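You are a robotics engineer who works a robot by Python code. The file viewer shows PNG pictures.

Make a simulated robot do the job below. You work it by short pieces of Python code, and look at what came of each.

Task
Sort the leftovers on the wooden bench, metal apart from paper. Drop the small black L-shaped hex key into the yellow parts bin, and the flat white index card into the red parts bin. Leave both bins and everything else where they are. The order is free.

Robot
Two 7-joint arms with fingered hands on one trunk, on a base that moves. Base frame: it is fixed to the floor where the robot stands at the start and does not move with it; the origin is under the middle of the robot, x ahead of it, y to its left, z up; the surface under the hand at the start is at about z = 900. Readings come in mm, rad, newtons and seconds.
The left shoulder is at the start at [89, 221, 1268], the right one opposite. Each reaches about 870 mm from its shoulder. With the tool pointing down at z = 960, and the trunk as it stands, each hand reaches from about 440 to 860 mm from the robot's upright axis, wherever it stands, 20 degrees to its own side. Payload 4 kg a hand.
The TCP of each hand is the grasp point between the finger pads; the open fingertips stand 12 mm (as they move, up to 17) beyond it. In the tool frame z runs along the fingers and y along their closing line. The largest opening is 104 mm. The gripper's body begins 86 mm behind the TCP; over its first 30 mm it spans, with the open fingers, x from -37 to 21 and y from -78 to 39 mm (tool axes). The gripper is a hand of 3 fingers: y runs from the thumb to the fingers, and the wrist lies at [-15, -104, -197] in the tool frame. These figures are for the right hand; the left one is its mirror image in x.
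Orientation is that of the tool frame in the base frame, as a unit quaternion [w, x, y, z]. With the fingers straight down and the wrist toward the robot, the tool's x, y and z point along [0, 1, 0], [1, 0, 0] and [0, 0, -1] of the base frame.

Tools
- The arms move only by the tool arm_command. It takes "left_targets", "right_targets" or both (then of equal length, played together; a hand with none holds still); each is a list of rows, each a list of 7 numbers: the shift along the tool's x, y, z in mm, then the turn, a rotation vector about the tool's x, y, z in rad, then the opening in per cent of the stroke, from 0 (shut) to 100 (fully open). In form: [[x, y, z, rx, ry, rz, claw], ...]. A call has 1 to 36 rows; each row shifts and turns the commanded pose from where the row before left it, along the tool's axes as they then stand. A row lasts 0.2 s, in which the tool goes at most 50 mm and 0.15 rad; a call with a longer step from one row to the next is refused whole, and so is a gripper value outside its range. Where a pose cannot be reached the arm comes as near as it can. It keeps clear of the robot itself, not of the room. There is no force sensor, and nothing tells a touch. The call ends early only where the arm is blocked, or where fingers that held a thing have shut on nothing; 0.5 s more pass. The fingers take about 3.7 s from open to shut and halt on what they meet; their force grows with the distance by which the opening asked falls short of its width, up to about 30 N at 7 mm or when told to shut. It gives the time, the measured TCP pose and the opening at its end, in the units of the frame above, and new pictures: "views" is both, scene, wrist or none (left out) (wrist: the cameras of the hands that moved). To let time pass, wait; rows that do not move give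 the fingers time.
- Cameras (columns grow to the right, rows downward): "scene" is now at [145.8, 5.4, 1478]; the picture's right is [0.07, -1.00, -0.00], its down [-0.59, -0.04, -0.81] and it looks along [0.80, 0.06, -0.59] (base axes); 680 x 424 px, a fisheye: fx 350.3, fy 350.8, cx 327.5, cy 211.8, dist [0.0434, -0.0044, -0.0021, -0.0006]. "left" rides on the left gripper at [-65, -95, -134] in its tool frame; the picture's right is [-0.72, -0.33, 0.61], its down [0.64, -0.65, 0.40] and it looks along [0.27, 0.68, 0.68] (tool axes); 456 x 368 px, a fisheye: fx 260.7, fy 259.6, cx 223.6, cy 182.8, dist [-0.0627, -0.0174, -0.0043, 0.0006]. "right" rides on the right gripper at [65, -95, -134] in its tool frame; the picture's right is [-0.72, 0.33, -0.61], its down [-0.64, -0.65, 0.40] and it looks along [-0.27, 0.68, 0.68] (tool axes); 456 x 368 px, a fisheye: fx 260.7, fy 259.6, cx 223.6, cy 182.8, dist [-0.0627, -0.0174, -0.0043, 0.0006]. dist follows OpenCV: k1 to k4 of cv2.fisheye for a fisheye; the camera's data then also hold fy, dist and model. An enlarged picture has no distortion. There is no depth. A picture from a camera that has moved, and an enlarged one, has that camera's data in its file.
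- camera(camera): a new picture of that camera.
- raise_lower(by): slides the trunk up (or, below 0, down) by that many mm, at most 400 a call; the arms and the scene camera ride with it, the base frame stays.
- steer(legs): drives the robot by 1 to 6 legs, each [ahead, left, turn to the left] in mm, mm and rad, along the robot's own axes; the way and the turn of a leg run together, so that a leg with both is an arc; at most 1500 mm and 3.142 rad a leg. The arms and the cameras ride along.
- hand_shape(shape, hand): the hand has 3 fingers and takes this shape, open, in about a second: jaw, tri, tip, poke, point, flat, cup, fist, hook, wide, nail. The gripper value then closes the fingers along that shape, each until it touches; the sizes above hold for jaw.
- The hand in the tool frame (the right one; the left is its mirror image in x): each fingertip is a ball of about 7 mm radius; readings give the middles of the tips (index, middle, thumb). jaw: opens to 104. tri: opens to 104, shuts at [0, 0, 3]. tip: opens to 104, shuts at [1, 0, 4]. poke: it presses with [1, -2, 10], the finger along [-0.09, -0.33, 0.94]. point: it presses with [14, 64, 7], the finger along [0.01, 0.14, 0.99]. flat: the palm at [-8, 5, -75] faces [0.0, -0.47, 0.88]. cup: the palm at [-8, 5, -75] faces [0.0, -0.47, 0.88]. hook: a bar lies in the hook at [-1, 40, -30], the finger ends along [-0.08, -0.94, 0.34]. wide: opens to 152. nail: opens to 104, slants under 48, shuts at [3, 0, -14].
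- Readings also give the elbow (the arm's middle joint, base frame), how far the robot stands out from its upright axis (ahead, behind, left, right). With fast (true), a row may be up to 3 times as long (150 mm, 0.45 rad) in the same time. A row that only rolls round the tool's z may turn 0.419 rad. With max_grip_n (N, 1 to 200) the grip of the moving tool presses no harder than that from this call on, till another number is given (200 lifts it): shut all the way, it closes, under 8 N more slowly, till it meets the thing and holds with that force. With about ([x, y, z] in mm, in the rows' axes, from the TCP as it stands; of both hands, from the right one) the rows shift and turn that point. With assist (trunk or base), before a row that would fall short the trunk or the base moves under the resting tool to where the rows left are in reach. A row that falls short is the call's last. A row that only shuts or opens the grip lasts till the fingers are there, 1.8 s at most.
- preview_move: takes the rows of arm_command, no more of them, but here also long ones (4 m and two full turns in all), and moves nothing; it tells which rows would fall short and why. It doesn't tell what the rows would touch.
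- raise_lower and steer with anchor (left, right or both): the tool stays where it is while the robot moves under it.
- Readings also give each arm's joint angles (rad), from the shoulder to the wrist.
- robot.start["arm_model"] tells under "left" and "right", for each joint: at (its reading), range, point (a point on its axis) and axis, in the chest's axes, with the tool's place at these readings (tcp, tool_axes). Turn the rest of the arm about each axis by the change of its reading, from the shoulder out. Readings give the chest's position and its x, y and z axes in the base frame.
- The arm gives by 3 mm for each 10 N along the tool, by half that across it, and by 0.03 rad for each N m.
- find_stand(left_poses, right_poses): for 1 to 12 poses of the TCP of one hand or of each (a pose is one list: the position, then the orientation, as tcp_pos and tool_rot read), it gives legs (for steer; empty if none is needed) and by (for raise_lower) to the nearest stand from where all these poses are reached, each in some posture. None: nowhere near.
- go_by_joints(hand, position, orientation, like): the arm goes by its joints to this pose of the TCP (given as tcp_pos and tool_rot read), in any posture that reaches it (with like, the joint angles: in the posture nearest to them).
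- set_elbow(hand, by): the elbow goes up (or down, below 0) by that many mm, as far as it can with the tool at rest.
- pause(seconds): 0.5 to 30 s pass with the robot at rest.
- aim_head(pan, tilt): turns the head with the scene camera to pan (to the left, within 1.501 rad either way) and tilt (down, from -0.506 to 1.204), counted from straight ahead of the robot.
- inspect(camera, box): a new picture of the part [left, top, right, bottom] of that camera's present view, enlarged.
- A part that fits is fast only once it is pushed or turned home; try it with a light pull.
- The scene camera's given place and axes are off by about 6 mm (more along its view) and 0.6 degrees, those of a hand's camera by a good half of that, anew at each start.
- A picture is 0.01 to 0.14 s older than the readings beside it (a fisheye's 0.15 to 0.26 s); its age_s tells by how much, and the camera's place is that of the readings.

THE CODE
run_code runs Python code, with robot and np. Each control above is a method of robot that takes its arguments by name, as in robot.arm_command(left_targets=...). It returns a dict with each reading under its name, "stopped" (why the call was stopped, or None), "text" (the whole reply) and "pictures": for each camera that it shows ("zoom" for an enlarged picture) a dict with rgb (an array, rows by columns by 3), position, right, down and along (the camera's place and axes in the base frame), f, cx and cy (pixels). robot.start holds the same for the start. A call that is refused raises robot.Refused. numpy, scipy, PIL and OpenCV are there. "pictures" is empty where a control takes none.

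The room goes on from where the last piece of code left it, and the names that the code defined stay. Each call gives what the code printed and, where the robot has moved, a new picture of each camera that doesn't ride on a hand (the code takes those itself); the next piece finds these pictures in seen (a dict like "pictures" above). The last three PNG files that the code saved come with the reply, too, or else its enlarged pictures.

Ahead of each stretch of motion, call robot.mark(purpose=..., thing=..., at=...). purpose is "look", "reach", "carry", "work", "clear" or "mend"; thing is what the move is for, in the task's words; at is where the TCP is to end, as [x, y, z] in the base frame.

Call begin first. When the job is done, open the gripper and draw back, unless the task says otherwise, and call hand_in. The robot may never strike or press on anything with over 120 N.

Request:
begin()

```text
The code runs in /workdir/runs/start0.
time: 0.0
left_tcp_pos: [593.4, 127.2, 1248.5]
left_tool_rot: [-0.001, 0.707, 0.707, 0.0]
left_width: 103.6
left_shape: jaw
left_fingertips: [[-6.3, 58.5, 3.2], [11.4, 59.3, 4.3], [0.1, -58.7, 2.3]]
left_joint angles: [1.206, 0.668, -0.379, 1.815, 0.833, -2.014, 0.824]
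left_elbow: [383.3, 346.3, 1223.6]
right_tcp_pos: [489.7, -366.8, 1229.5]
right_tool_rot: [-0.001, 0.707, 0.707, 0.0]
right_width: 103.6
right_shape: jaw
right_fingertips: [[5.9, 57.7, 3.8], [-11.2, 59.5, 3.7], [0.4, -58.7, 2.2]]
right_joint angles: [0.609, 1.073, 0.281, 2.065, 1.141, -1.991, 0.475]
right_elbow: [231.9, -492.8, 1168.2]
trunk travel left (down, up): [-671.0, 269.0]
robot x, y, heading: [3.4, -1.3, -0.001]
stands out: [669.0, 304.0, 421.0, 573.0]
chest position: [2.4, -0.9, 1256.2]
chest axes: [[1.0, 0.0, -0.0026], [0.0, 1.0, 0.001], [0.0026, -0.001, 1.0]]
head pan, tilt: [0.073, 0.632]
at 0 s; pictures: scene
```

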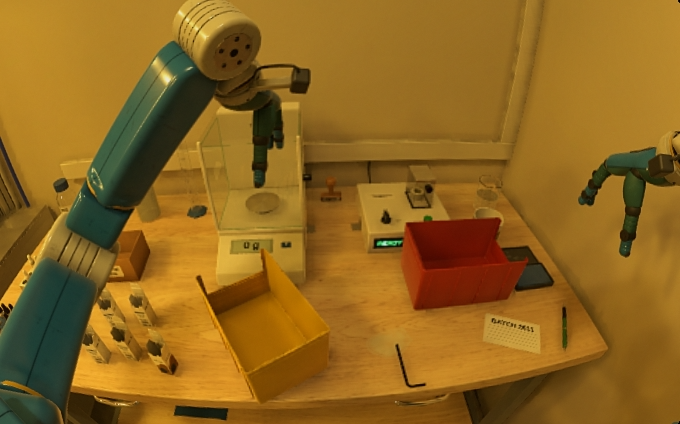

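```python
import cv2
from PIL import Image
print(robot.start.keys())
s=robot.start['pictures']['scene']
print({k:v for k,v in s.items() if k!='rgb'})
print(robot.start['arm_model'])
r1=robot.inspect(camera='scene',box=[360,320,460,410])
r2=robot.inspect(camera='scene',box=[460,290,590,380])
r3=robot.inspect(camera='scene',box=[180,180,620,424])
for r in (r1,r2,r3):
    print(r['text']); print({k:(v if k!='rgb' else v.shape) for k,v in r['pictures']['zoom'].items()})
```

```text
dict_keys(['stopped', 'text', 'time', 'left_tcp_pos', 'left_tool_rot', 'left_width', 'left_shape', 'left_fingertips', 'left_joint angles', 'left_elbow', 'right_tcp_pos', 'right_tool_rot', 'right_width', 'right_shape', 'right_fingertips', 'right_joint angles', 'right_elbow', 'trunk travel left (down, up)', 'robot x, y, heading', 'stands out', 'chest position', 'chest axes', 'head pan, tilt', 'pictures', 'arm_model'])
{'position': array([ 145.8,    5.4, 1478. ]), 'right': array([ 0.0738, -0.9973, -0.0012]), 'down': array([-0.5907, -0.0427, -0.8058]), 'along': array([ 0.8035,  0.0601, -0.5923]), 'f': 350.3, 'cx': 327.5, 'cy': 211.8, 'fy': 350.8, 'dist': array([ 0.0434, -0.0044, -0.0021, -0.0006]), 'model': 'fisheye', 'age_s': 0.204}
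{'left': {'at': [1.2055, 0.66898, -0.37856, 1.81549, 0.83217, -2.01481, 0.82327], 'range': [[-1.15192, 2.96706], [-0.40143, 2.56563], [-2.56563, 2.56563], [0.03491, 2.51327], [-2.86234, 2.86234], [-2.00713, 2.00713], [-3.00197, 3.00197]], 'point': [[66.7, 156.2, 0.9], [86.0, 222.3, 13.6], [169.7, 264.8, -6.6], [378.6, 346.9, -33.1], [430.8, 287.9, 38.9], [480.8, 144.0, 194.3], [514.1, 144.0, 150.5]], 'axis': [[0.0008, -0.9556, -0.2946], [0.3548, -0.2752, 0.8935], [-0.8717, -0.4429, 0.2098], [0.1829, -0.6912, -0.6991], [-0.23, 0.6613, -0.714], [-0.5836, -0.6808, -0.4426], [-0.6045, 0.0002, 0.7966]], 'slides': [False, False, False, False, False, False, False], 'tcp': [586.0, 128.8, -2.6], 'tool_axes': [[-0.0009, 1.0, -0.001], [1.0, 0.0009, 0.0033], [0.0033, -0.001, -1.0]]}, 'right': {'at': [0.60929, 1.07408, 0.28082, 2.06525, 1.14075, -1.9916, 0.47456], 'range': [[-1.15192, 2.96706], [-0.40143, 2.56563], [-2.56563, 2.56563], [0.03491, 2.51327], [-2.86234, 2.86234], [-2.00713, 2.00713], [-3.00197, 3.00197]], 'point': [[66.7, -153.8, 1.2], [78.5, -222.7, 4.8], [117.9, -303.5, -28.9], [230.0, -491.3, -85.6], [291.4, -470.5, -0.8], [378.3, -379.6, 176.8], [411.6, -379.6, 133.0]], 'axis': [[-0.0008, -0.9551, 0.2965], [-0.8187, -0.1696, -0.5487], [0.4101, -0.8415, -0.3517], [-0.6132, -0.5399, 0.5766], [0.3996, 0.4177, 0.816], [0.3637, -0.8894, 0.2771], [0.6049, -0.0008, -0.7963]], 'slides': [False, False, False, False, False, False, False], 'tcp': [483.5, -364.7, -20.1], 'tool_axes': [[0.0003, 1.0, -0.0008], [1.0, -0.0003, 0.0038], [0.0038, -0.0008, -1.0]]}}
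5.66 times; it has an f, cx and cy of its own
{'position': array([ 145.8,    5.4, 1478. ]), 'right': array([ 0.0738, -0.9973, -0.0012]), 'down': array([-0.5907, -0.0427, -0.8058]), 'along': array([ 0.8035,  0.0601, -0.5923]), 'f': 1981.8, 'cx': -189.6, 'cy': -624.3, 'age_s': 0.204, 'rgb': (680, 680, 3)}
3.31 times; it has an f, cx and cy of its own
{'position': array([ 145.8,    5.4, 1478. ]), 'right': array([ 0.0738, -0.9973, -0.0012]), 'down': array([-0.5907, -0.0427, -0.8058]), 'along': array([ 0.8035,  0.0601, -0.5923]), 'f': 1159.2, 'cx': -464.7, 'cy': -163.3, 'age_s': 0.204, 'rgb': (680, 680, 3)}
1.11 times; it has an f, cx and cy of its own
{'position': array([ 145.8,    5.4, 1478. ]), 'right': array([ 0.0738, -0.9973, -0.0012]), 'down': array([-0.5907, -0.0427, -0.8058]), 'along': array([ 0.8035,  0.0601, -0.5923]), 'f': 388.4, 'cx': 195.2, 'cy': 186.7, 'age_s': 0.204, 'rgb': (680, 680, 3)}
at 0 s; pictures: 002_zoom.png, 003_zoom.png, 004_zoom.png
```

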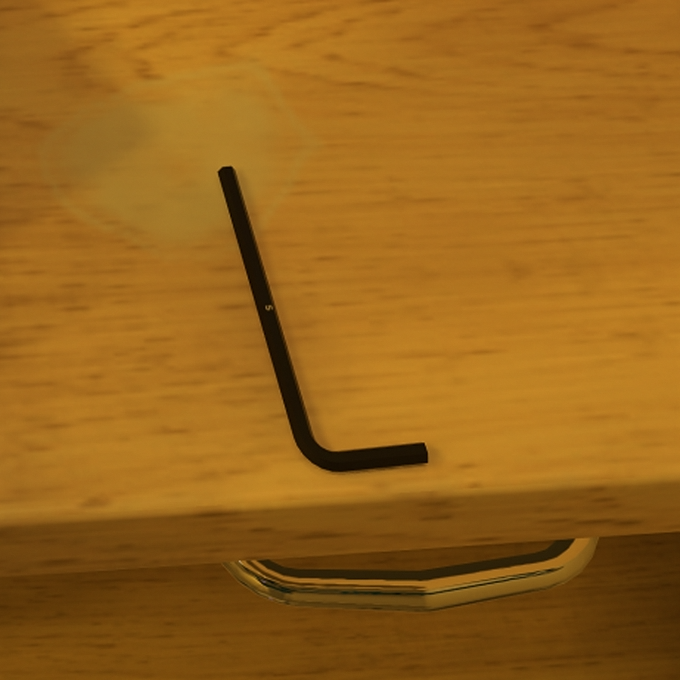

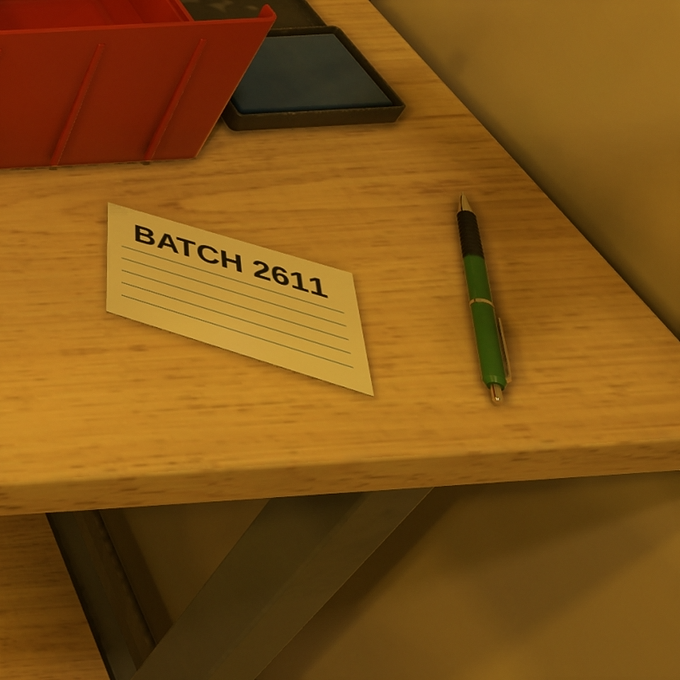

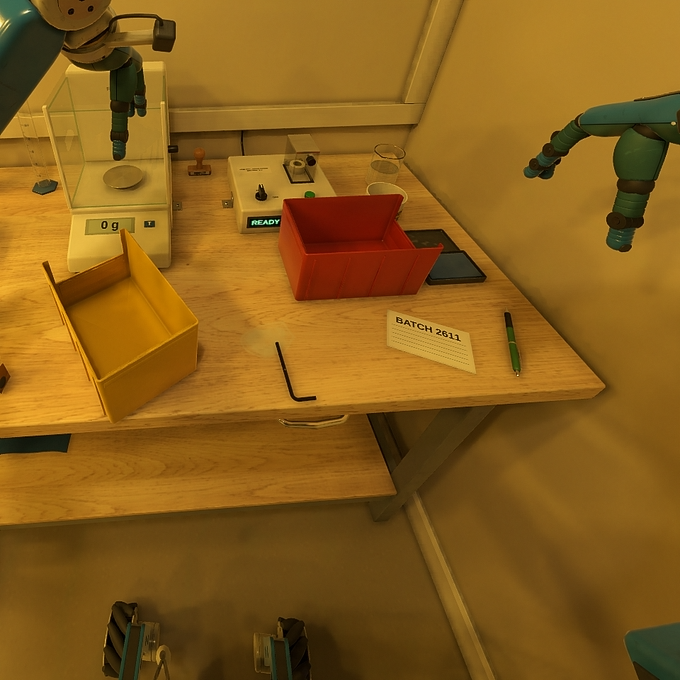

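```python
from scipy.spatial.transform import Rotation as Rot
def ray(p,u,v):
    if 'dist' in p:
        K=np.array([[p['f'],0,p['cx']],[0,p.get('fy',p['f']),p['cy']],[0,0,1]])
        x,y=cv2.fisheye.undistortPoints(np.array([[[u,v]]],float),K,np.array(p['dist'],float))[0,0]
    else:
        x=(u-p['cx'])/p['f']; y=(v-p['cy'])/p['f']
    d=p['right']*x+p['down']*y+p['along']
    return np.array(p['position'],float),d/np.linalg.norm(d)
def onz(p,u,v,z=900):
    o,d=ray(p,u,v); return o+d*(z-o[2])/d[2]
def proj(p,P):
    q=np.array(P,float)-p['position']; c=np.array([q@p['right'],q@p['down'],q@p['along']])
    if 'dist' in p:
        K=np.array([[p['f'],0,p['cx']],[0,p.get('fy',p['f']),p['cy']],[0,0,1]])
        return cv2.fisheye.projectPoints(c.reshape(1,1,3),np.zeros(3),np.zeros(3),K,np.array(p['dist'],float))[0][0,0]
    return np.array([p['cx']+p['f']*c[0]/c[2],p['cy']+p['f']*c[1]/c[2]])
def tri(rays):
    A=np.zeros((3,3));b=np.zeros(3)
    for o,d in rays:
        M=np.eye(3)-np.outer(d,d);A+=M;b+=M@o
    P=np.linalg.solve(A,b)
    return P,[np.linalg.norm(np.cross(P-o,d)) for o,d in rays]
np.set_printoptions(precision=3,suppress=True)
z1,z2,z3=[r['pictures']['zoom'] for r in (r1,r2,r3)]
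for n,uv in dict(tip=(226,170),mid=(268,307),bend=(312,462),short=(427,453)).items(): print(n,onz(z1,*uv,902.5))
for uv in [(0,525),(680,478)]: print('edge',onz(z1,*uv))
C=[onz(z2,*uv) for uv in [(108,203),(352,272),(374,396),(106,311)]]
print(np.array(C),[np.linalg.norm(C[i]-C[i-1]) for i in range(4)])
for uv in [(0,487),(680,441)]: print('edge',onz(z2,*uv))
for uv in [(462,195),(497,403)]: print('pen',onz(z2,*uv))
for uv in [(296,300),(416,293)]: print('red base',onz(z3,*uv))
for uv in [(113,421),(197,368)]: print('yellow base',onz(z3,*uv))
print('corner',onz(z3,607,386))
rr=robot.camera(camera='right'); pr0=rr['pictures']['right']
rl=robot.camera(camera='left'); pl0=rl['pictures']['left']
Image.fromarray(pr0['rgb']).resize((912,736)).save('r.png')
Image.fromarray(pl0['rgb']).resize((912,736)).save('l.png')
print({k:v for k,v in pr0.items() if k!='rgb'})
```

```text
tip [511.792 -99.047 902.5  ]
mid [ 467.522 -107.327  902.5  ]
bend [ 423.116 -114.634  902.5  ]
short [ 427.97  -147.256  902.5  ]
edge [401.058 -27.367 900.   ]
edge [ 427.481 -217.388  900.   ]
[[ 591.346 -298.84   900.   ]
 [ 554.698 -419.561  900.   ]
 [ 482.426 -396.077  900.   ]
 [ 520.533 -275.498  900.   ]] [np.float64(74.56088229174091), np.float64(126.16112314536115), np.float64(75.9912617143973), np.float64(126.45760307875025)]
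edge [ 423.346 -195.773  900.   ]
edge [ 469.965 -534.637  900.   ]
pen [ 612.356 -509.501  900.   ]
pen [ 483.22  -456.171  900.   ]
red base [ 599.962 -142.078  900.   ]
red base [ 631.626 -363.018  900.   ]
yellow base [377.155 136.965 900.   ]
yellow base [460.995  26.615 900.   ]
corner [ 477.911 -579.569  900.   ]
{'position': array([ 393.7, -302.7, 1366.1]), 'right': array([ 0.328, -0.719,  0.612]), 'down': array([-0.653, -0.641, -0.403]), 'along': array([ 0.682, -0.268, -0.68 ]), 'f': 260.7, 'cx': 223.6, 'cy': 182.8, 'fy': 259.6, 'dist': array([-0.063, -0.017, -0.004,  0.001]), 'model': 'fisheye', 'age_s': 0.22}
at 0 s; pictures: r.png, l.png
```

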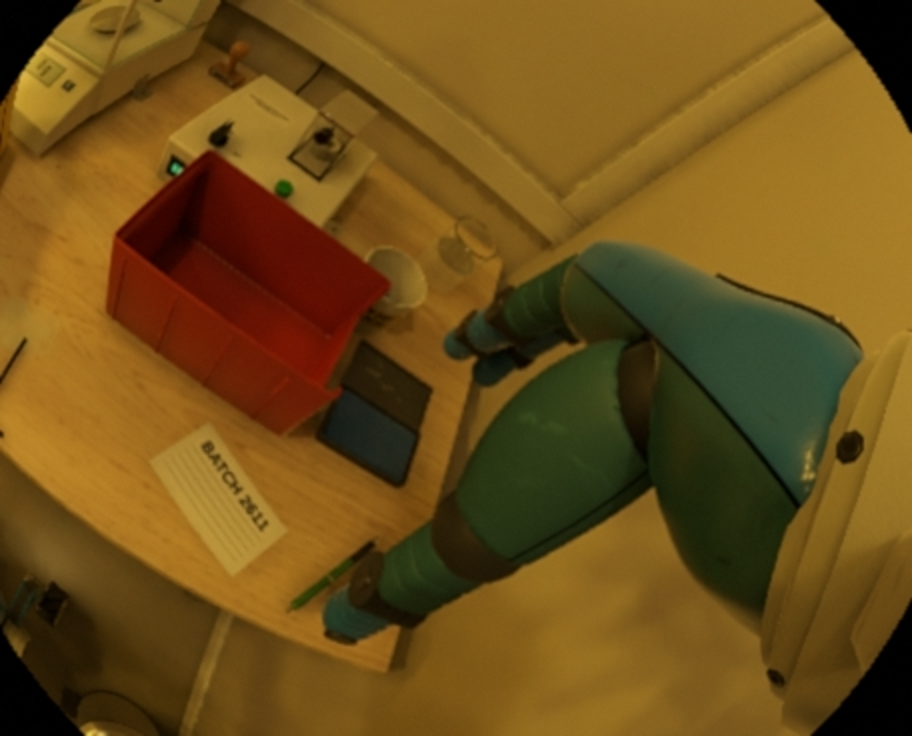

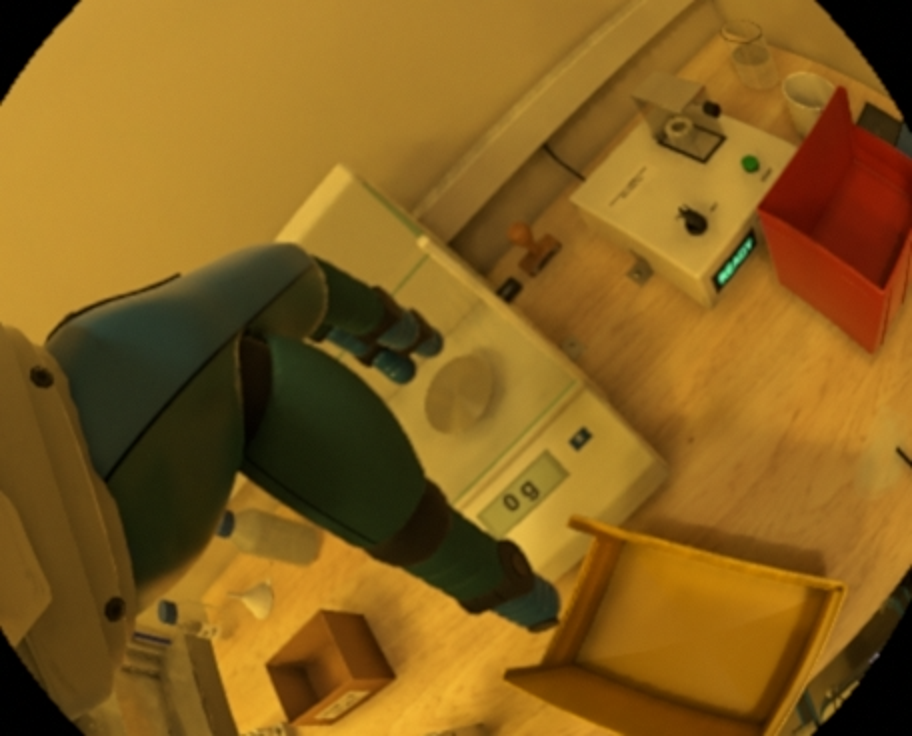

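```python
a=robot.inspect(camera='scene',box=[478,300,548,362])['pictures']['zoom']
b=robot.inspect(camera='right',box=[60,200,160,300])['pictures']['zoom']
c=robot.inspect(camera='right',box=[40,65,210,235])['pictures']['zoom']
za,zb,zc=a,b,c
for p in (a,b,c): print({k:v for k,v in p.items() if k!='rgb'})
```

```text
{'position': array([ 145.8,    5.4, 1478. ]), 'right': array([ 0.074, -0.997, -0.001]), 'down': array([-0.591, -0.043, -0.806]), 'along': array([ 0.803,  0.06 , -0.592]), 'f': 2275.1, 'cx': -1054.2, 'cy': -558.2, 'age_s': 0.204}
{'position': array([ 393.7, -302.7, 1366.1]), 'right': array([ 0.328, -0.719,  0.612]), 'down': array([-0.653, -0.641, -0.403]), 'along': array([ 0.682, -0.268, -0.68 ]), 'f': 748.7, 'cx': 643.3, 'cy': -29.1, 'age_s': 0.22}
{'position': array([ 393.7, -302.7, 1366.1]), 'right': array([ 0.328, -0.719,  0.612]), 'down': array([-0.653, -0.641, -0.403]), 'along': array([ 0.682, -0.268, -0.68 ]), 'f': 458.5, 'cx': 479.9, 'cy': 321.9, 'age_s': 0.22}
at 0 s; pictures: 007_zoom.png, 008_zoom.png, 009_zoom.png
```

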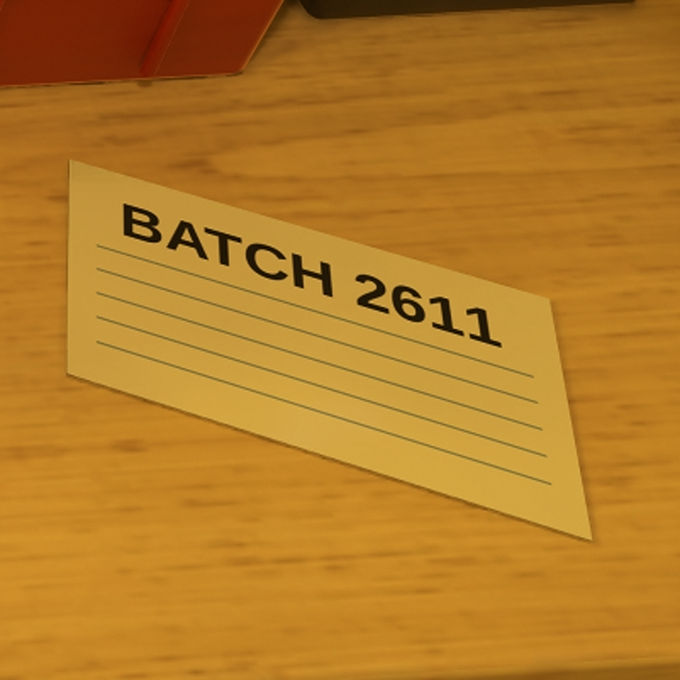

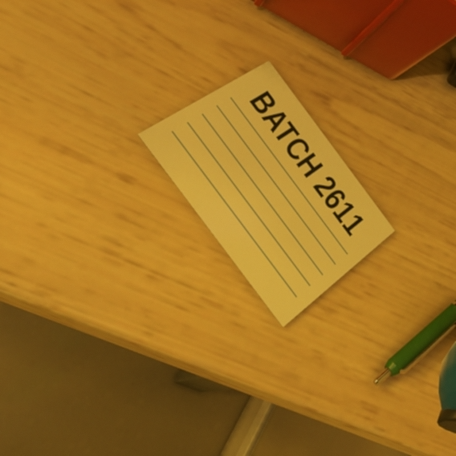

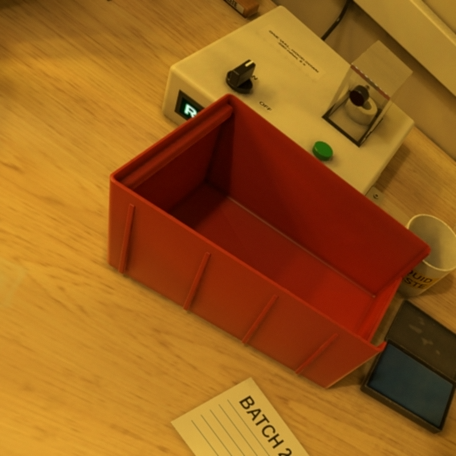

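```python
A=[(69.5,159.5),(550,298),(592,540),(67,373)]
B=[(269,61.5),(395,231),(284,326.5),(139,133)]
T=[]
for a_,b_ in zip(A,B):
    P,e=tri([ray(za,*a_),ray(zb,*b_)]); T.append(P); print(P,e, onz(za,*a_),onz(zb,*b_))
print([np.linalg.norm(T[i]-T[i-1]) for i in range(4)])
Cb=[onz(zb,*b_) for b_ in B]; print([np.linalg.norm(Cb[i]-Cb[i-1]) for i in range(4)])
print('edge R',onz(zb,0,293),onz(zb,420,450))
zr=robot.inspect(camera='scene',box=[390,200,545,320])['pictures']['zoom']
zy=robot.inspect(camera='scene',box=[180,240,345,410])['pictures']['zoom']
ze=robot.inspect(camera='scene',box=[380,330,620,424])['pictures']['zoom']
```

```text
[ 589.361 -296.633  903.924] [np.float64(0.5756803570992195), np.float64(0.575680357099028)] [ 591.782 -298.887  900.   ] [ 591.566 -296.284  900.   ]
[ 550.129 -415.972  905.22 ] [np.float64(0.33713563152947384), np.float64(0.33713563152969594)] [ 554.113 -419.64   900.   ] [ 551.616 -417.448  900.   ]
[ 478.72  -392.201  905.77 ] [np.float64(0.2699141521533795), np.float64(0.26991415215314707)] [ 482.294 -396.045  900.   ] [ 479.571 -393.492  900.   ]
[ 517.879 -272.782  905.35 ] [np.float64(0.9228950461074966), np.float64(0.9228950461076091)] [ 520.458 -275.774  900.   ] [ 520.131 -271.91   900.   ]
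[np.float64(75.36995770669122), np.float64(125.62928896168214), np.float64(75.26349378625176), np.float64(125.67657118807315)]
[np.float64(75.47836784892849), np.float64(127.58041772248961), np.float64(75.92373262125093), np.float64(128.16938762519513)]
edge R [ 434.078 -277.525  900.   ] [ 462.958 -495.429  900.   ]
at 0 s; pictures: 010_zoom.png, 011_zoom.png, 012_zoom.png
```

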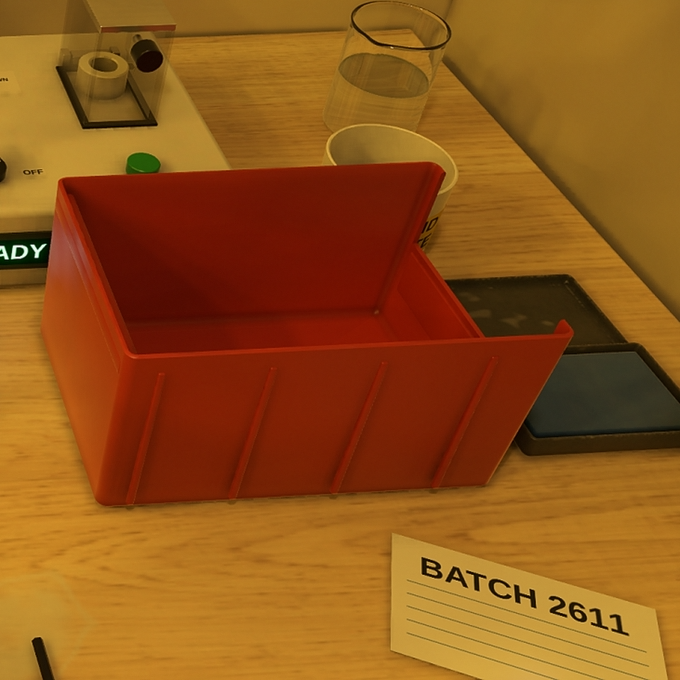

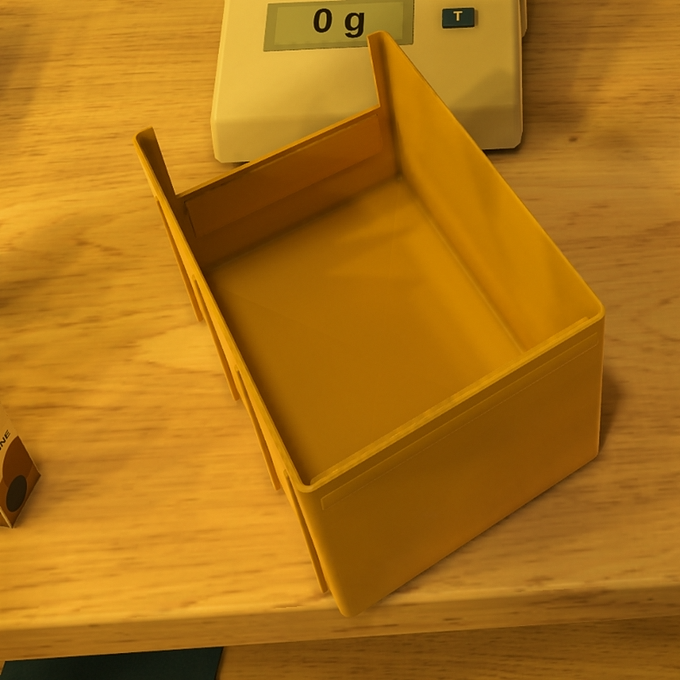

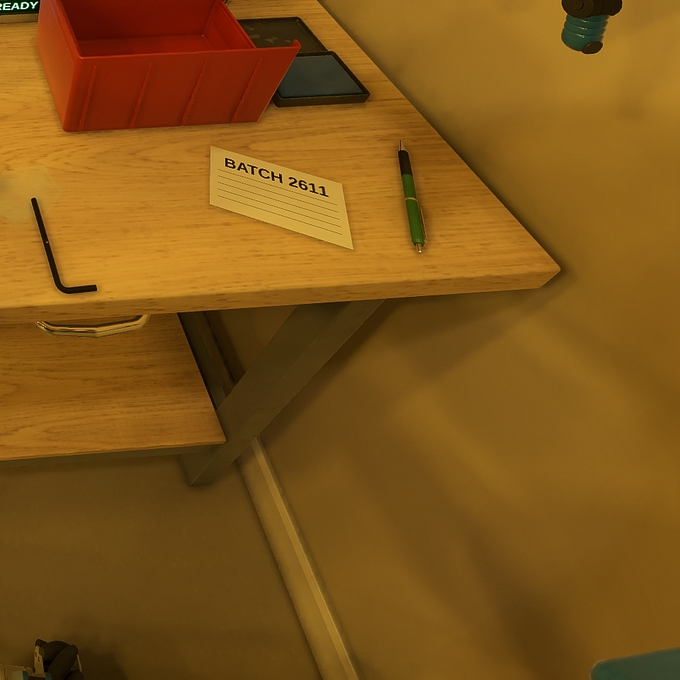

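```python
for a_,b_ in [((128,357),(112,177)),((60,179),(230,95)),((438,164),(430,247)),((572,335),(383,350)),((100,503),(110,264)),((487,484),(326,388))]:
    print('red',*tri([ray(zr,*a_),ray(zc,*b_)]))
for a_,b_ in [((604,314),(843/2,585/2)),((378,34),(573/2,520/2)),((140,133),(507/2,674/2))]:
    print('yel',*tri([ray(zy,*a_),ray(pl0,*b_)]))
for z in (1010,1020,1025):
    print(z,[onz(zy,*uv,z) for uv in [(604,314),(305,490),(140,133),(378,34)]])
print([onz(zy,*uv,900) for uv in [(598,456),(350,615),(400,178),(208,268)]])
for uv in [(404,505),(470,680)]: print('skirt',onz(z3,*uv,0))
for uv in [(247,455),(335,680)]: print('skirt',onz(ze,*uv,0))
print('wallcorner',*tri([ray(z3,421,104),ray(pr0,565/2,205/2)]))
print(robot.start['text'])
```

```text
red [ 596.255 -136.33  1023.362] [np.float64(2.6328054508807845), np.float64(2.63280545088086)]
red [ 738.026 -118.62  1023.79 ] [np.float64(2.3602252369115804), np.float64(2.3602252369115218)]
red [ 768.739 -345.733 1024.048] [np.float64(2.400260105958428), np.float64(2.4002601059585853)]
red [ 632.281 -367.933 1017.182] [np.float64(1.0201255983594397), np.float64(1.0201255983595177)]
red [ 598.6   -141.36   903.512] [np.float64(1.1700556817661836), np.float64(1.170055681766196)]
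red [ 627.728 -361.357  902.741] [np.float64(0.7488978731450343), np.float64(0.748897873144839)]
yel [ 467.629   25.272 1007.339] [np.float64(0.639780223988482), np.float64(0.6397802239885163)]
yel [ 652.683  174.072 1002.193] [np.float64(0.237168747439745), np.float64(0.23716874743976674)]
yel [ 562.235  284.333 1005.653] [np.float64(0.32843022565855867), np.float64(0.3284302256584258)]
1010 [array([ 465.661,   25.782, 1010.   ]), array([ 375.882,  140.475, 1010.   ]), array([ 558.253,  281.388, 1010.   ]), array([ 644.409,  171.55 , 1010.   ])]
1020 [array([ 458.826,   25.346, 1020.   ]), array([ 370.965,  137.589, 1020.   ]), array([ 549.44 ,  275.491, 1020.   ]), array([ 633.755,  168.   , 1020.   ])]
1025 [array([ 455.409,   25.128, 1025.   ]), array([ 368.507,  136.146, 1025.   ]), array([ 545.033,  272.542, 1025.   ]), array([ 628.428,  166.225, 1025.   ])]
[array([457.998,  27.992, 900.   ]), array([374.96 , 135.895, 900.   ]), array([630.019, 166.573, 900.   ]), array([554.737, 265.156, 900.   ])]
skirt [ 569.262 -597.248    0.   ]
skirt [ 242.235 -634.355    0.   ]
skirt [ 577.769 -617.742    0.   ]
skirt [ 301.021 -649.954    0.   ]
wallcorner [1009.609 -447.749 1108.529] [np.float64(4.580976286258874), np.float64(4.58097628625887)]
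time: 0.0
left_tcp_pos: [593.4, 127.2, 1248.5]
left_tool_rot: [-0.001, 0.707, 0.707, 0.0]
left_width: 103.6
left_shape: jaw
left_fingertips: [[-6.3, 58.5, 3.2], [11.4, 59.3, 4.3], [0.1, -58.7, 2.3]]
left_joint angles: [1.206, 0.668, -0.379, 1.815, 0.833, -2.014, 0.824]
left_elbow: [383.3, 346.3, 1223.6]
right_tcp_pos: [489.7, -366.8, 1229.5]
right_tool_rot: [-0.001, 0.707, 0.707, 0.0]
right_width: 103.6
right_shape: jaw
right_fingertips: [[5.9, 57.7, 3.8], [-11.2, 59.5, 3.7], [0.4, -58.7, 2.2]]
right_joint angles: [0.609, 1.073, 0.281, 2.065, 1.141, -1.991, 0.475]
right_elbow: [231.9, -492.8, 1168.2]
trunk travel left (down, up): [-671.0, 269.0]
robot x, y, heading: [3.4, -1.3, -0.001]
stands out: [669.0, 304.0, 421.0, 573.0]
chest position: [2.4, -0.9, 1256.2]
chest axes: [[1.0, 0.0, -0.0026], [0.0, 1.0, 0.001], [0.0026, -0.001, 1.0]]
head pan, tilt: [0.073, 0.632]
at 0 s; pictures: none, as the robot has not moved
```

```python
from scipy.spatial.transform import Slerp
def q2R(q): return Rot.from_quat([q[1],q[2],q[3],q[0]])
def R2q(R):
    q=R.as_quat(); return [float(q[3]),float(q[0]),float(q[1]),float(q[2])]
R0=Rot.from_matrix(np.array([[0,1,0],[1,0,0],[0,0,-1]]).T)
def ori(yaw,pitch=0):
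    # pitch: tool z swings from straight down toward the heading
    return Rot.from_euler('z',yaw,degrees=True)*Rot.from_euler('y',-pitch,degrees=True)*R0
cmd={h:[np.array(robot.start[h+'_tcp_pos'],float),q2R(robot.start[h+'_tool_rot']),100.] for h in ('left','right')}
def rows_from(h,poses):
    p,R,g=cmd[h]; rows=[]
    for P,Q,G in poses:
        rows.append([*map(float,R.inv().apply(P-p)),*map(float,(R.inv()*Q).as_rotvec()),float(G)]); p,R=P,Q
    return rows
def path(h,P,Q=None,G=None,ctrl=(),step=35,turn=0.12,n=None,rs=(0,1),start=None):
    p,R,g=start or cmd[h]; Q=R if Q is None else Q; G=g if G is None else G
    pts=[p]+[np.array(c,float) for c in ctrl]+[np.array(P,float)]
    def bez(t):
        a=list(pts)
        while len(a)>1: a=[a[i]*(1-t)+a[i+1]*t for i in range(len(a)-1)]
        return a[0]
    sl=Slerp([0,1],Rot.concatenate([R,Q]))
    for N in ([n] if n else range(1,80)):
        ts=np.arange(1,N+1)/N; ts=0.5*ts+0.5*(3*ts**2-2*ts**3)
        poses=[(bez(t),sl(float(np.clip((t-rs[0])/(rs[1]-rs[0]),0,1))),g+(G-g)*t) for t in ts]
        pp=[(p,R,g)]+poses
        if n or all(np.linalg.norm(pp[i+1][0]-pp[i][0])<=step and (pp[i][1].inv()*pp[i+1][1]).magnitude()<=turn for i in range(N)): return poses
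def show(r,h):
    print('stopped',r['stopped'],'t',r.get('time'))
    for k in ('_tcp_pos','_tool_rot','_width','_fingertips','_joint angles','_elbow'): print(h+k,r.get(h+k))
    print('cmd',cmd[h][0],np.array(R2q(cmd[h][1])),'rot err',(cmd[h][1].inv()*q2R(r[h+'_tool_rot'])).as_rotvec(),'chest',r.get('chest position'))
def run(h,poses,**kw):
    r=robot.arm_command(**{h+'_targets':rows_from(h,poses)},**kw)
    cmd[h]=[np.array(poses[-1][0]),poses[-1][1],poses[-1][2]]
    show(r,h)
    if r['stopped']: print(r['text'])
    return r
def prev(h,poses):
    r=robot.preview_move(**{h+'_targets':rows_from(h,poses)}); print(r['text']); return r
ps=path('left',[460,-107,965],ori(-80),16,step=30,turn=0.1); print(len(ps))
prev('left',ps+[(np.array([460,-107,895.]),ori(-80),16),(np.array([460,-107,1080.]),ori(-80),16),(np.array([500,145,1080.]),ori(-55),16),(np.array([500,145,980.]),ori(-55),16)])
prev('right',[(np.array([536,-345,960.]),ori(8),40),(np.array([536,-345,915.]),ori(8),40),(np.array([460,-355,915.]),ori(-15),40),(np.array([450,-355,950.]),ori(-15),40),(np.array([380,-370,940.]),ori(8,45),40),(np.array([380,-370,903.]),ori(8,90),40),(np.array([425,-365,903.]),ori(8,90),40)])
```

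```text
18
every row is in reach
left fingertips at the last pose, as now bent (base frame): [[526.0, 94.0, 978.0], [541.0, 103.0, 977.0], [464.0, 193.0, 979.0]]
every row is in reach
right fingertips at the last pose, as now bent (base frame): [[426.0, -358.0, 964.0], [430.0, -375.0, 965.0], [426.0, -364.0, 847.0]]
at 0 s; pictures: scene
```

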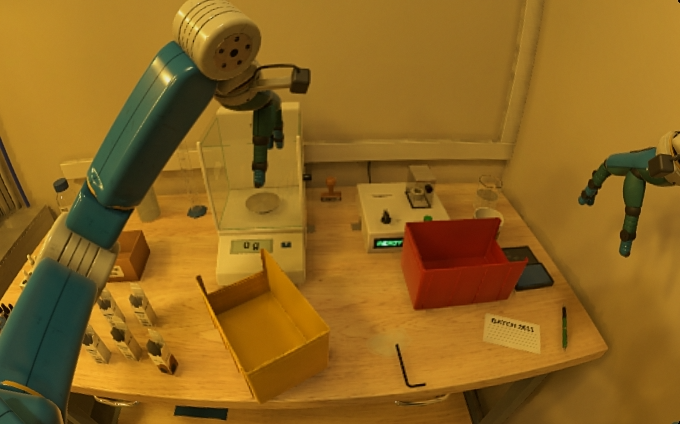

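```python
robot.mark(purpose='reach',thing='hex key',at=[459,-108,900])
r=robot.hand_shape(shape='nail',hand='left'); show(r,'left')
ps=path('left',[459,-107.5,945],ori(-80),16,ctrl=[[462,-107,1180]],step=42,turn=0.11); print(len(ps))
r=run('left',ps,views='wrist')
pl1=r['pictures']['left']
Image.fromarray(pl1['rgb']).resize((912,736)).save('l.png')
```

```text
stopped None t 0.9
left_tcp_pos [593.6, 126.9, 1248.2]
left_tool_rot [-0.001, 0.706, 0.708, 0.0]
left_width 103.1
left_fingertips [[-0.6, 57.7, 3.1], [9.0, -2.7, -42.2], [0.1, -58.7, 2.3]]
left_joint angles [1.206, 0.668, -0.38, 1.813, 0.831, -2.014, 0.822]
left_elbow [382.2, 345.7, 1221.5]
cmd [ 593.4  127.2 1248.5] [-0.001  0.707  0.707  0.   ] rot err [ 0.    -0.    -0.003] chest [2.3, -0.9, 1256.2]
16
stopped None t 5.3
left_tcp_pos [458.0, -108.2, 946.6]
left_tool_rot [0.0, 0.996, 0.089, -0.002]
left_width 16.4
left_fingertips [[-2.9, 16.6, -13.3], [9.4, -4.4, -46.6], [-2.4, -16.0, -14.8]]
left_joint angles [0.949, 0.478, -1.052, 1.799, 1.108, -1.082, -0.052]
left_elbow [356.7, 302.1, 1107.8]
cmd [ 459.  -107.5  945. ] [0.    0.996 0.087 0.   ] rot err [ 0.    -0.004 -0.004] chest [3.6, -2.2, 1256.4]
at 5 s; pictures: scene, l.png
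```

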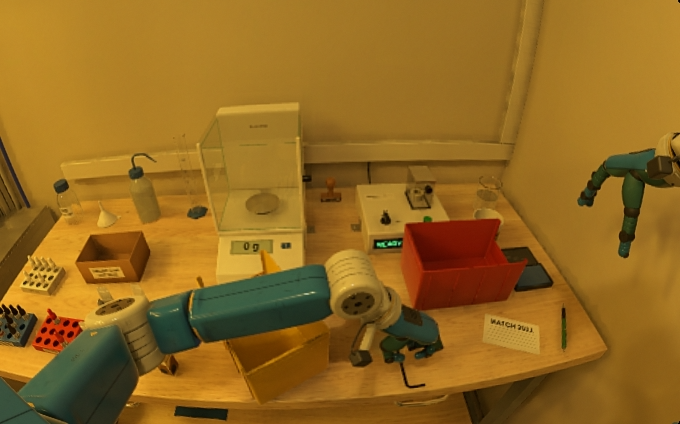

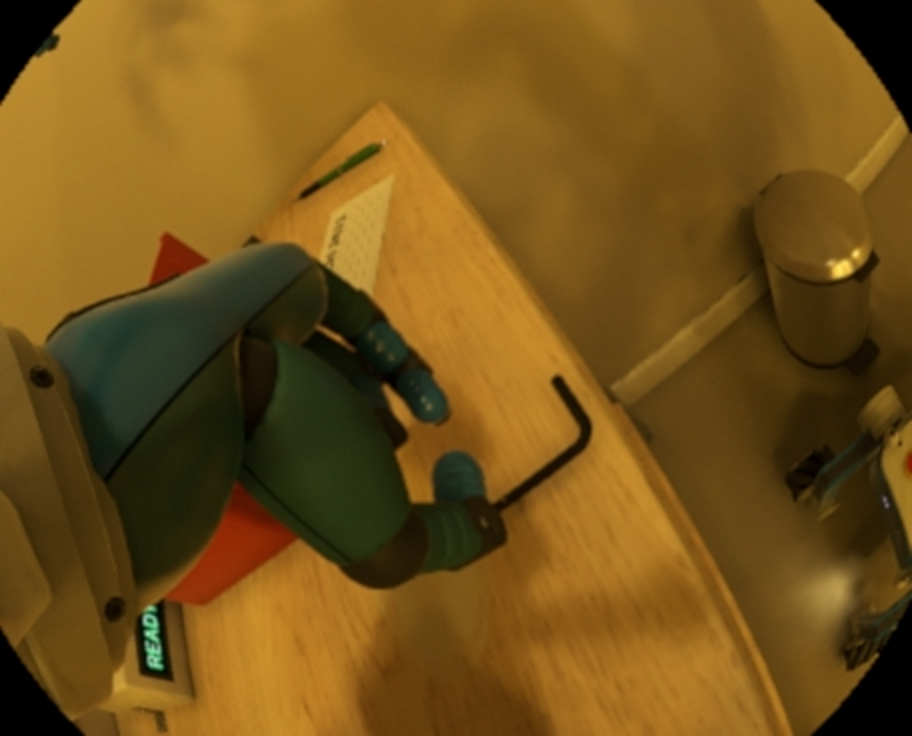

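```python
zl1=robot.inspect(camera='left',box=[190,170,310,290])['pictures']['zoom']
zl2=robot.inspect(camera='left',box=[135,40,225,150])['pictures']['zoom']
zs1=robot.inspect(camera='scene',box=[360,320,460,410])['pictures']['zoom']
print({k:v for k,v in zl1.items() if k!='rgb'});print({k:v for k,v in zs1.items() if k!='rgb'})
```

```text
{'position': array([ 377.4,  -25.3, 1081.3]), 'right': array([-0.768,  0.194, -0.611]), 'down': array([ 0.514,  0.756, -0.406]), 'along': array([ 0.383, -0.625, -0.68 ]), 'f': 878.7, 'cx': 124.2, 'cy': 45.0, 'age_s': 0.236}
{'position': array([ 145.5,    4.6, 1480.7]), 'right': array([ 0.074, -0.997, -0.002]), 'down': array([-0.591, -0.042, -0.806]), 'along': array([ 0.804,  0.06 , -0.592]), 'f': 1981.8, 'cx': -189.6, 'cy': -624.3, 'age_s': 0.225}
at 5 s; pictures: 019_zoom.png, 020_zoom.png, 021_zoom.png
```

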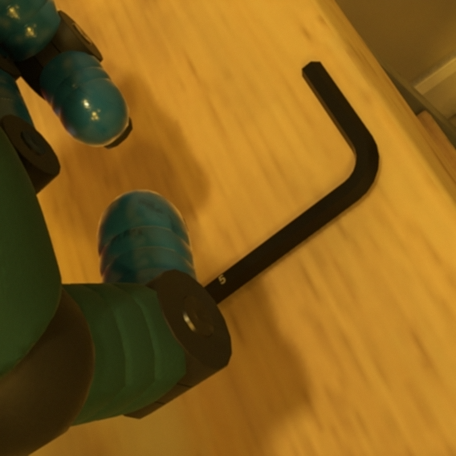

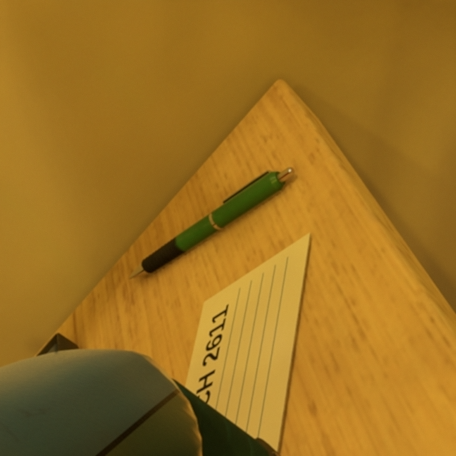

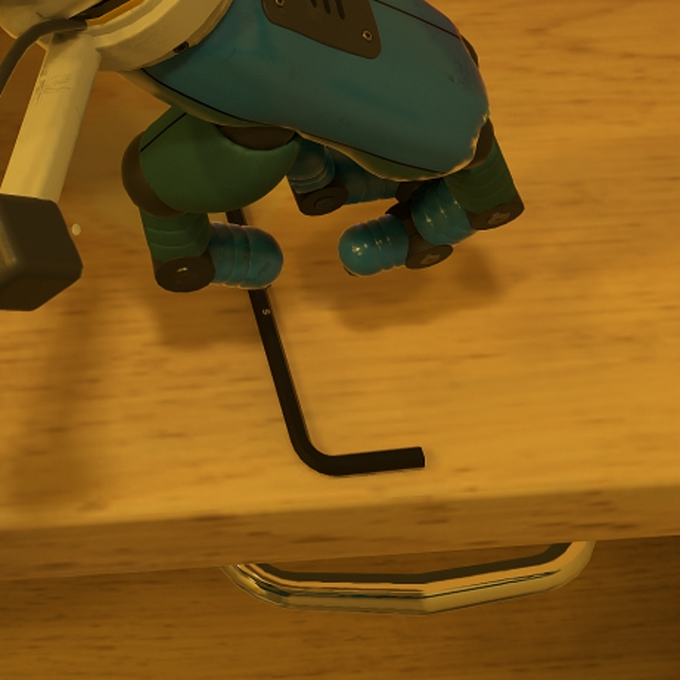

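```python
for n,a_,b_ in [('5',(266,312),(222,280)),('end',(424,457),(312,68)),('index',(364,249),(97,113)),('thumb',(253,257),(143,233))]:
    print(n,*tri([ray(zs1,*a_),ray(zl1,*b_)]))
P=np.array(r['left_tcp_pos']);Q=q2R(r['left_tool_rot'])
for t in r['left_fingertips']:
    W=P+Q.apply(t); print(W,proj(zs1,W),proj(zl1,W))
for z in (900,903,905,908): print(z,onz(zl1,222,280,z),onz(zs1,266,312,z),onz(z1,268,307,z))
print('card',*tri([ray(za,592,540),ray(zb,284,326.5),ray(zl2,309.5,233.5)]))
print('card',*tri([ray(za,550,298),ray(zb,395,231),ray(zl2,204,302)]))
print('card',*tri([ray(zb,284,326.5),ray(zl2,309.5,233.5)]))
print('card',*tri([ray(zb,395,231),ray(zl2,204,302)]))
zr1=robot.inspect(camera='right',box=[0,130,70,240])['pictures']['zoom']
```

```text
5 [ 465.388 -106.888  906.785] [np.float64(0.4822907196268102), np.float64(0.48229071962658915)]
end [ 427.464 -147.202  903.637] [np.float64(0.11521216725416485), np.float64(0.11521216725421836)]
index [ 455.396 -125.507  960.071] [np.float64(0.06789621342583069), np.float64(0.06789621342580279)]
thumb [447.998 -93.618 965.177] [np.float64(0.2344603564632153), np.float64(0.23446035646314134)]
[ 458.142 -125.046  959.906] [360.846 239.67 ] [ 87.911 121.707]
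[ 466.657 -102.187  993.164] [291.006 137.707] [-59.145 190.29 ]
[452.86  -92.874 961.415] [246.721 246.661] [136.408 254.175]
900 [ 469.363 -110.255  900.   ] [ 468.618 -108.084  900.   ] [ 468.92  -107.816  900.   ]
903 [ 467.841 -108.849  903.   ] [ 466.949 -107.502  903.   ] [ 467.243 -107.229  903.   ]
905 [ 466.827 -107.912  905.   ] [ 465.836 -107.114  905.   ] [ 466.125 -106.837  905.   ]
908 [ 465.305 -106.506  908.   ] [ 464.167 -106.532  908.   ] [ 464.447 -106.249  908.   ]
card [ 479.575 -392.842  903.828] [np.float64(0.5427271371838137), np.float64(0.7008535496158884), np.float64(0.5134367806243041)]
card [ 551.015 -416.695  903.35 ] [np.float64(0.6290627738739804), np.float64(0.5061904372278552), np.float64(0.2968905301798082)]
card [ 479.453 -392.708  903.54 ] [np.float64(0.5370048344674397), np.float64(0.537004834467368)]
card [ 550.839 -416.643  903.027] [np.float64(0.24688264210056973), np.float64(0.2468826421005606)]
at 5 s; pictures: 022_zoom.png
```

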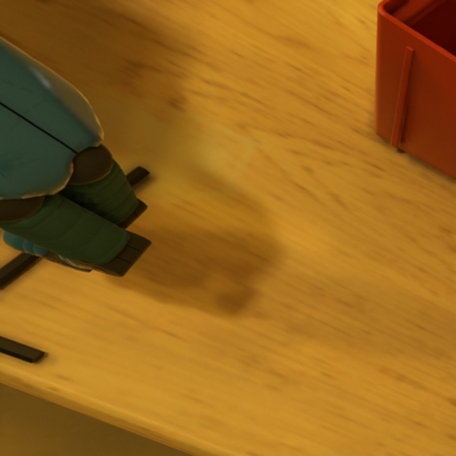

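```python
ps=[(np.array([459.5,-107.7,z]),ori(-80),16) for z in (934,921,910,903,899,896,894.5)]
r=run('left',ps)
zl3=robot.inspect(camera='left',box=[180,150,300,270])['pictures']['zoom']
zs2=robot.inspect(camera='scene',box=[365,330,445,405])['pictures']['zoom']
```

```text
stopped None t 7.1
left_tcp_pos [457.8, -107.2, 895.3]
left_tool_rot [0.0, 0.996, 0.089, -0.003]
left_width 16.4
left_fingertips [[-2.9, 16.6, -13.3], [9.4, -4.4, -46.6], [-2.4, -16.0, -14.8]]
left_joint angles [0.883, 0.452, -1.105, 1.726, 1.056, -1.0, -0.112]
left_elbow [341.4, 299.8, 1088.2]
cmd [ 459.5 -107.7  894.5] [0.    0.996 0.087 0.   ] rot err [ 0.001 -0.006 -0.004] chest [3.6, -2.2, 1256.4]
at 7 s; pictures: scene, 024_zoom.png, 025_zoom.png
```

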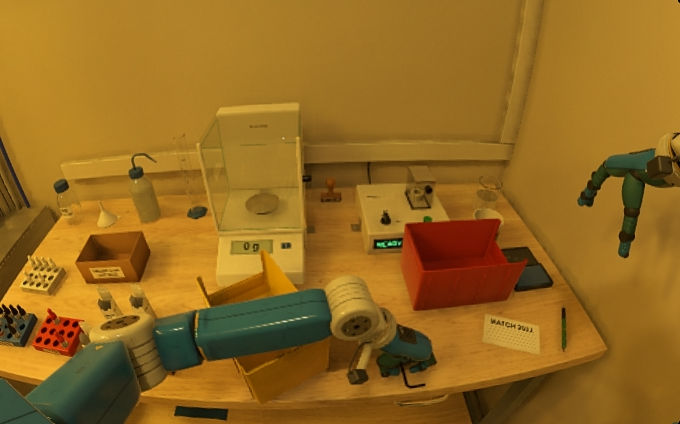

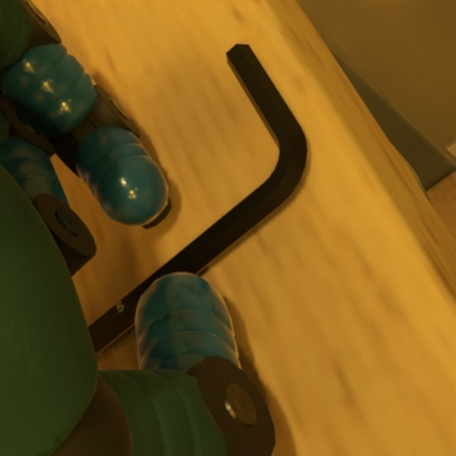

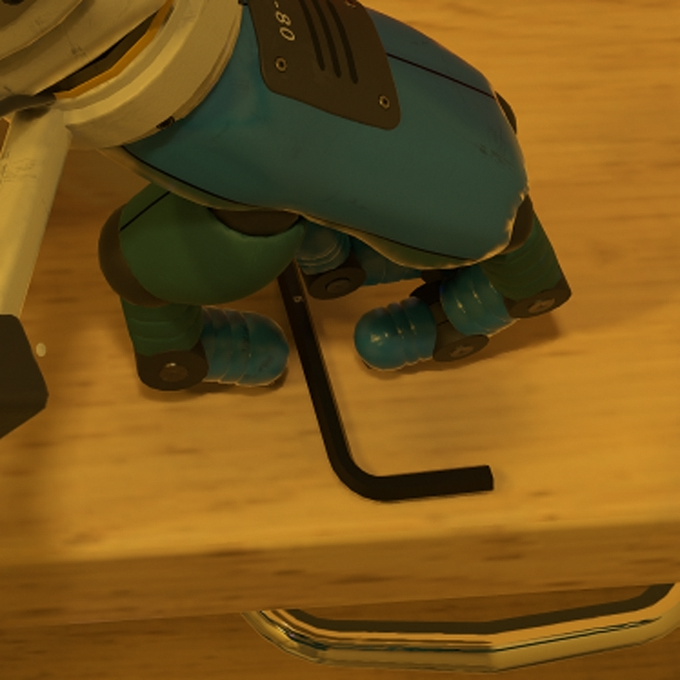

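```python
print('5',*tri([ray(zs2,297,299),ray(zl3,120,308)]))
print('5 LL',*tri([ray(zl1,222,280),ray(zl3,120,308)]))
print('end',*tri([ray(zs2,492,478),ray(zl3,238,50)]))
print('end LL',*tri([ray(zl1,312,66),ray(zl3,238,50)]))
print('nail',*tri([ray(zs2,364,367),ray(zl3,170,205)]))
print('idx',*tri([ray(zs2,385,339),ray(zl3,132,189)]))
print('screw',*tri([ray(zs2,172,372),ray(zl3,240,403)]))
P=np.array(r['left_tcp_pos']);Q=q2R(r['left_tool_rot'])
for t in r['left_fingertips']:
    W=P+Q.apply(t); print(W,proj(zs2,W),proj(zl3,W))
zr2=robot.inspect(camera='right',box=[0,165,50,225])['pictures']['zoom']
zl4=robot.inspect(camera='left',box=[195,180,255,240])['pictures']['zoom']
```

```text
5 [ 463.818 -106.001  909.342] [np.float64(0.28830080307833833), np.float64(0.2883008030783777)]
5 LL [ 464.975 -106.48   908.378] [np.float64(0.2044875554854121), np.float64(0.2044875554854294)]
end [ 427.725 -146.933  904.47 ] [np.float64(0.6931652012176779), np.float64(0.6931652012177677)]
end LL [ 427.062 -145.477  906.646] [np.float64(0.5865018704655619), np.float64(0.5865018704656677)]
nail [ 448.732 -120.023  908.953] [np.float64(0.4226915688669325), np.float64(0.4226915688667739)]
idx [ 453.724 -124.991  912.739] [np.float64(0.3540727473862337), np.float64(0.3540727473864922)]
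screw [435.134 -72.472 926.553] [np.float64(0.48081219300989014), np.float64(0.4808121930097592)]
[ 457.969 -124.044  908.608] [375.646 328.564] [131.346 210.896]
[ 466.549 -101.178  941.845] [293.266 211.705] [-22.788 285.339]
[452.69  -91.871 910.123] [242.107 337.36 ] [183.29  352.254]
at 7 s; pictures: 027_zoom.png, 028_zoom.png
```

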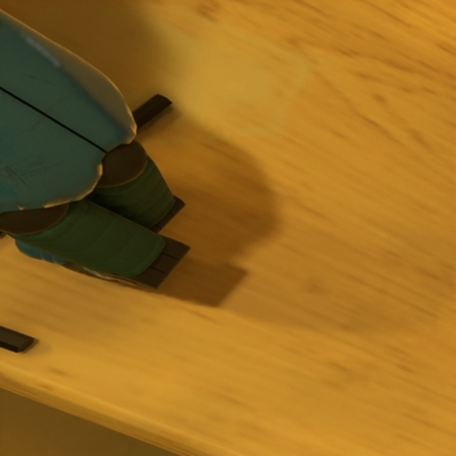

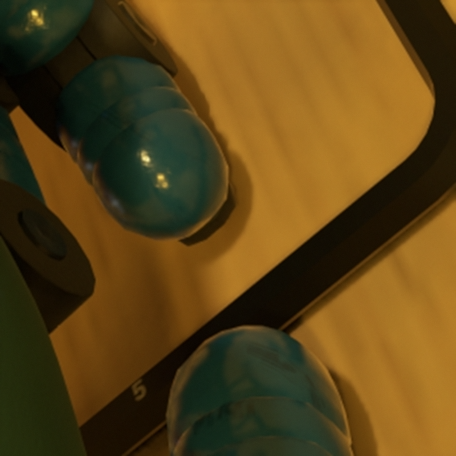

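```python
ps=[(np.array([459.7,-107.1,893]),ori(-80),16),(np.array([459.7,-107.0,891.5]),ori(-80),16)]
r=run('left',ps)
zl5=robot.inspect(camera='left',box=[195,180,255,240])['pictures']['zoom']
zs3=robot.inspect(camera='scene',box=[365,330,445,405])['pictures']['zoom']
```

```text
stopped None t 7.7
left_tcp_pos [458.2, -107.1, 893.6]
left_tool_rot [0.0, 0.996, 0.089, -0.003]
left_width 16.4
left_fingertips [[-2.7, 15.8, -13.9], [9.4, -4.4, -46.6], [-2.4, -16.0, -14.8]]
left_joint angles [0.88, 0.454, -1.107, 1.721, 1.058, -0.997, -0.117]
left_elbow [340.4, 301.4, 1085.7]
cmd [ 459.7 -107.   891.5] [0.    0.996 0.087 0.   ] rot err [ 0.001 -0.006 -0.004] chest [3.6, -2.1, 1256.4]
at 8 s; pictures: scene, 030_zoom.png, 031_zoom.png
```

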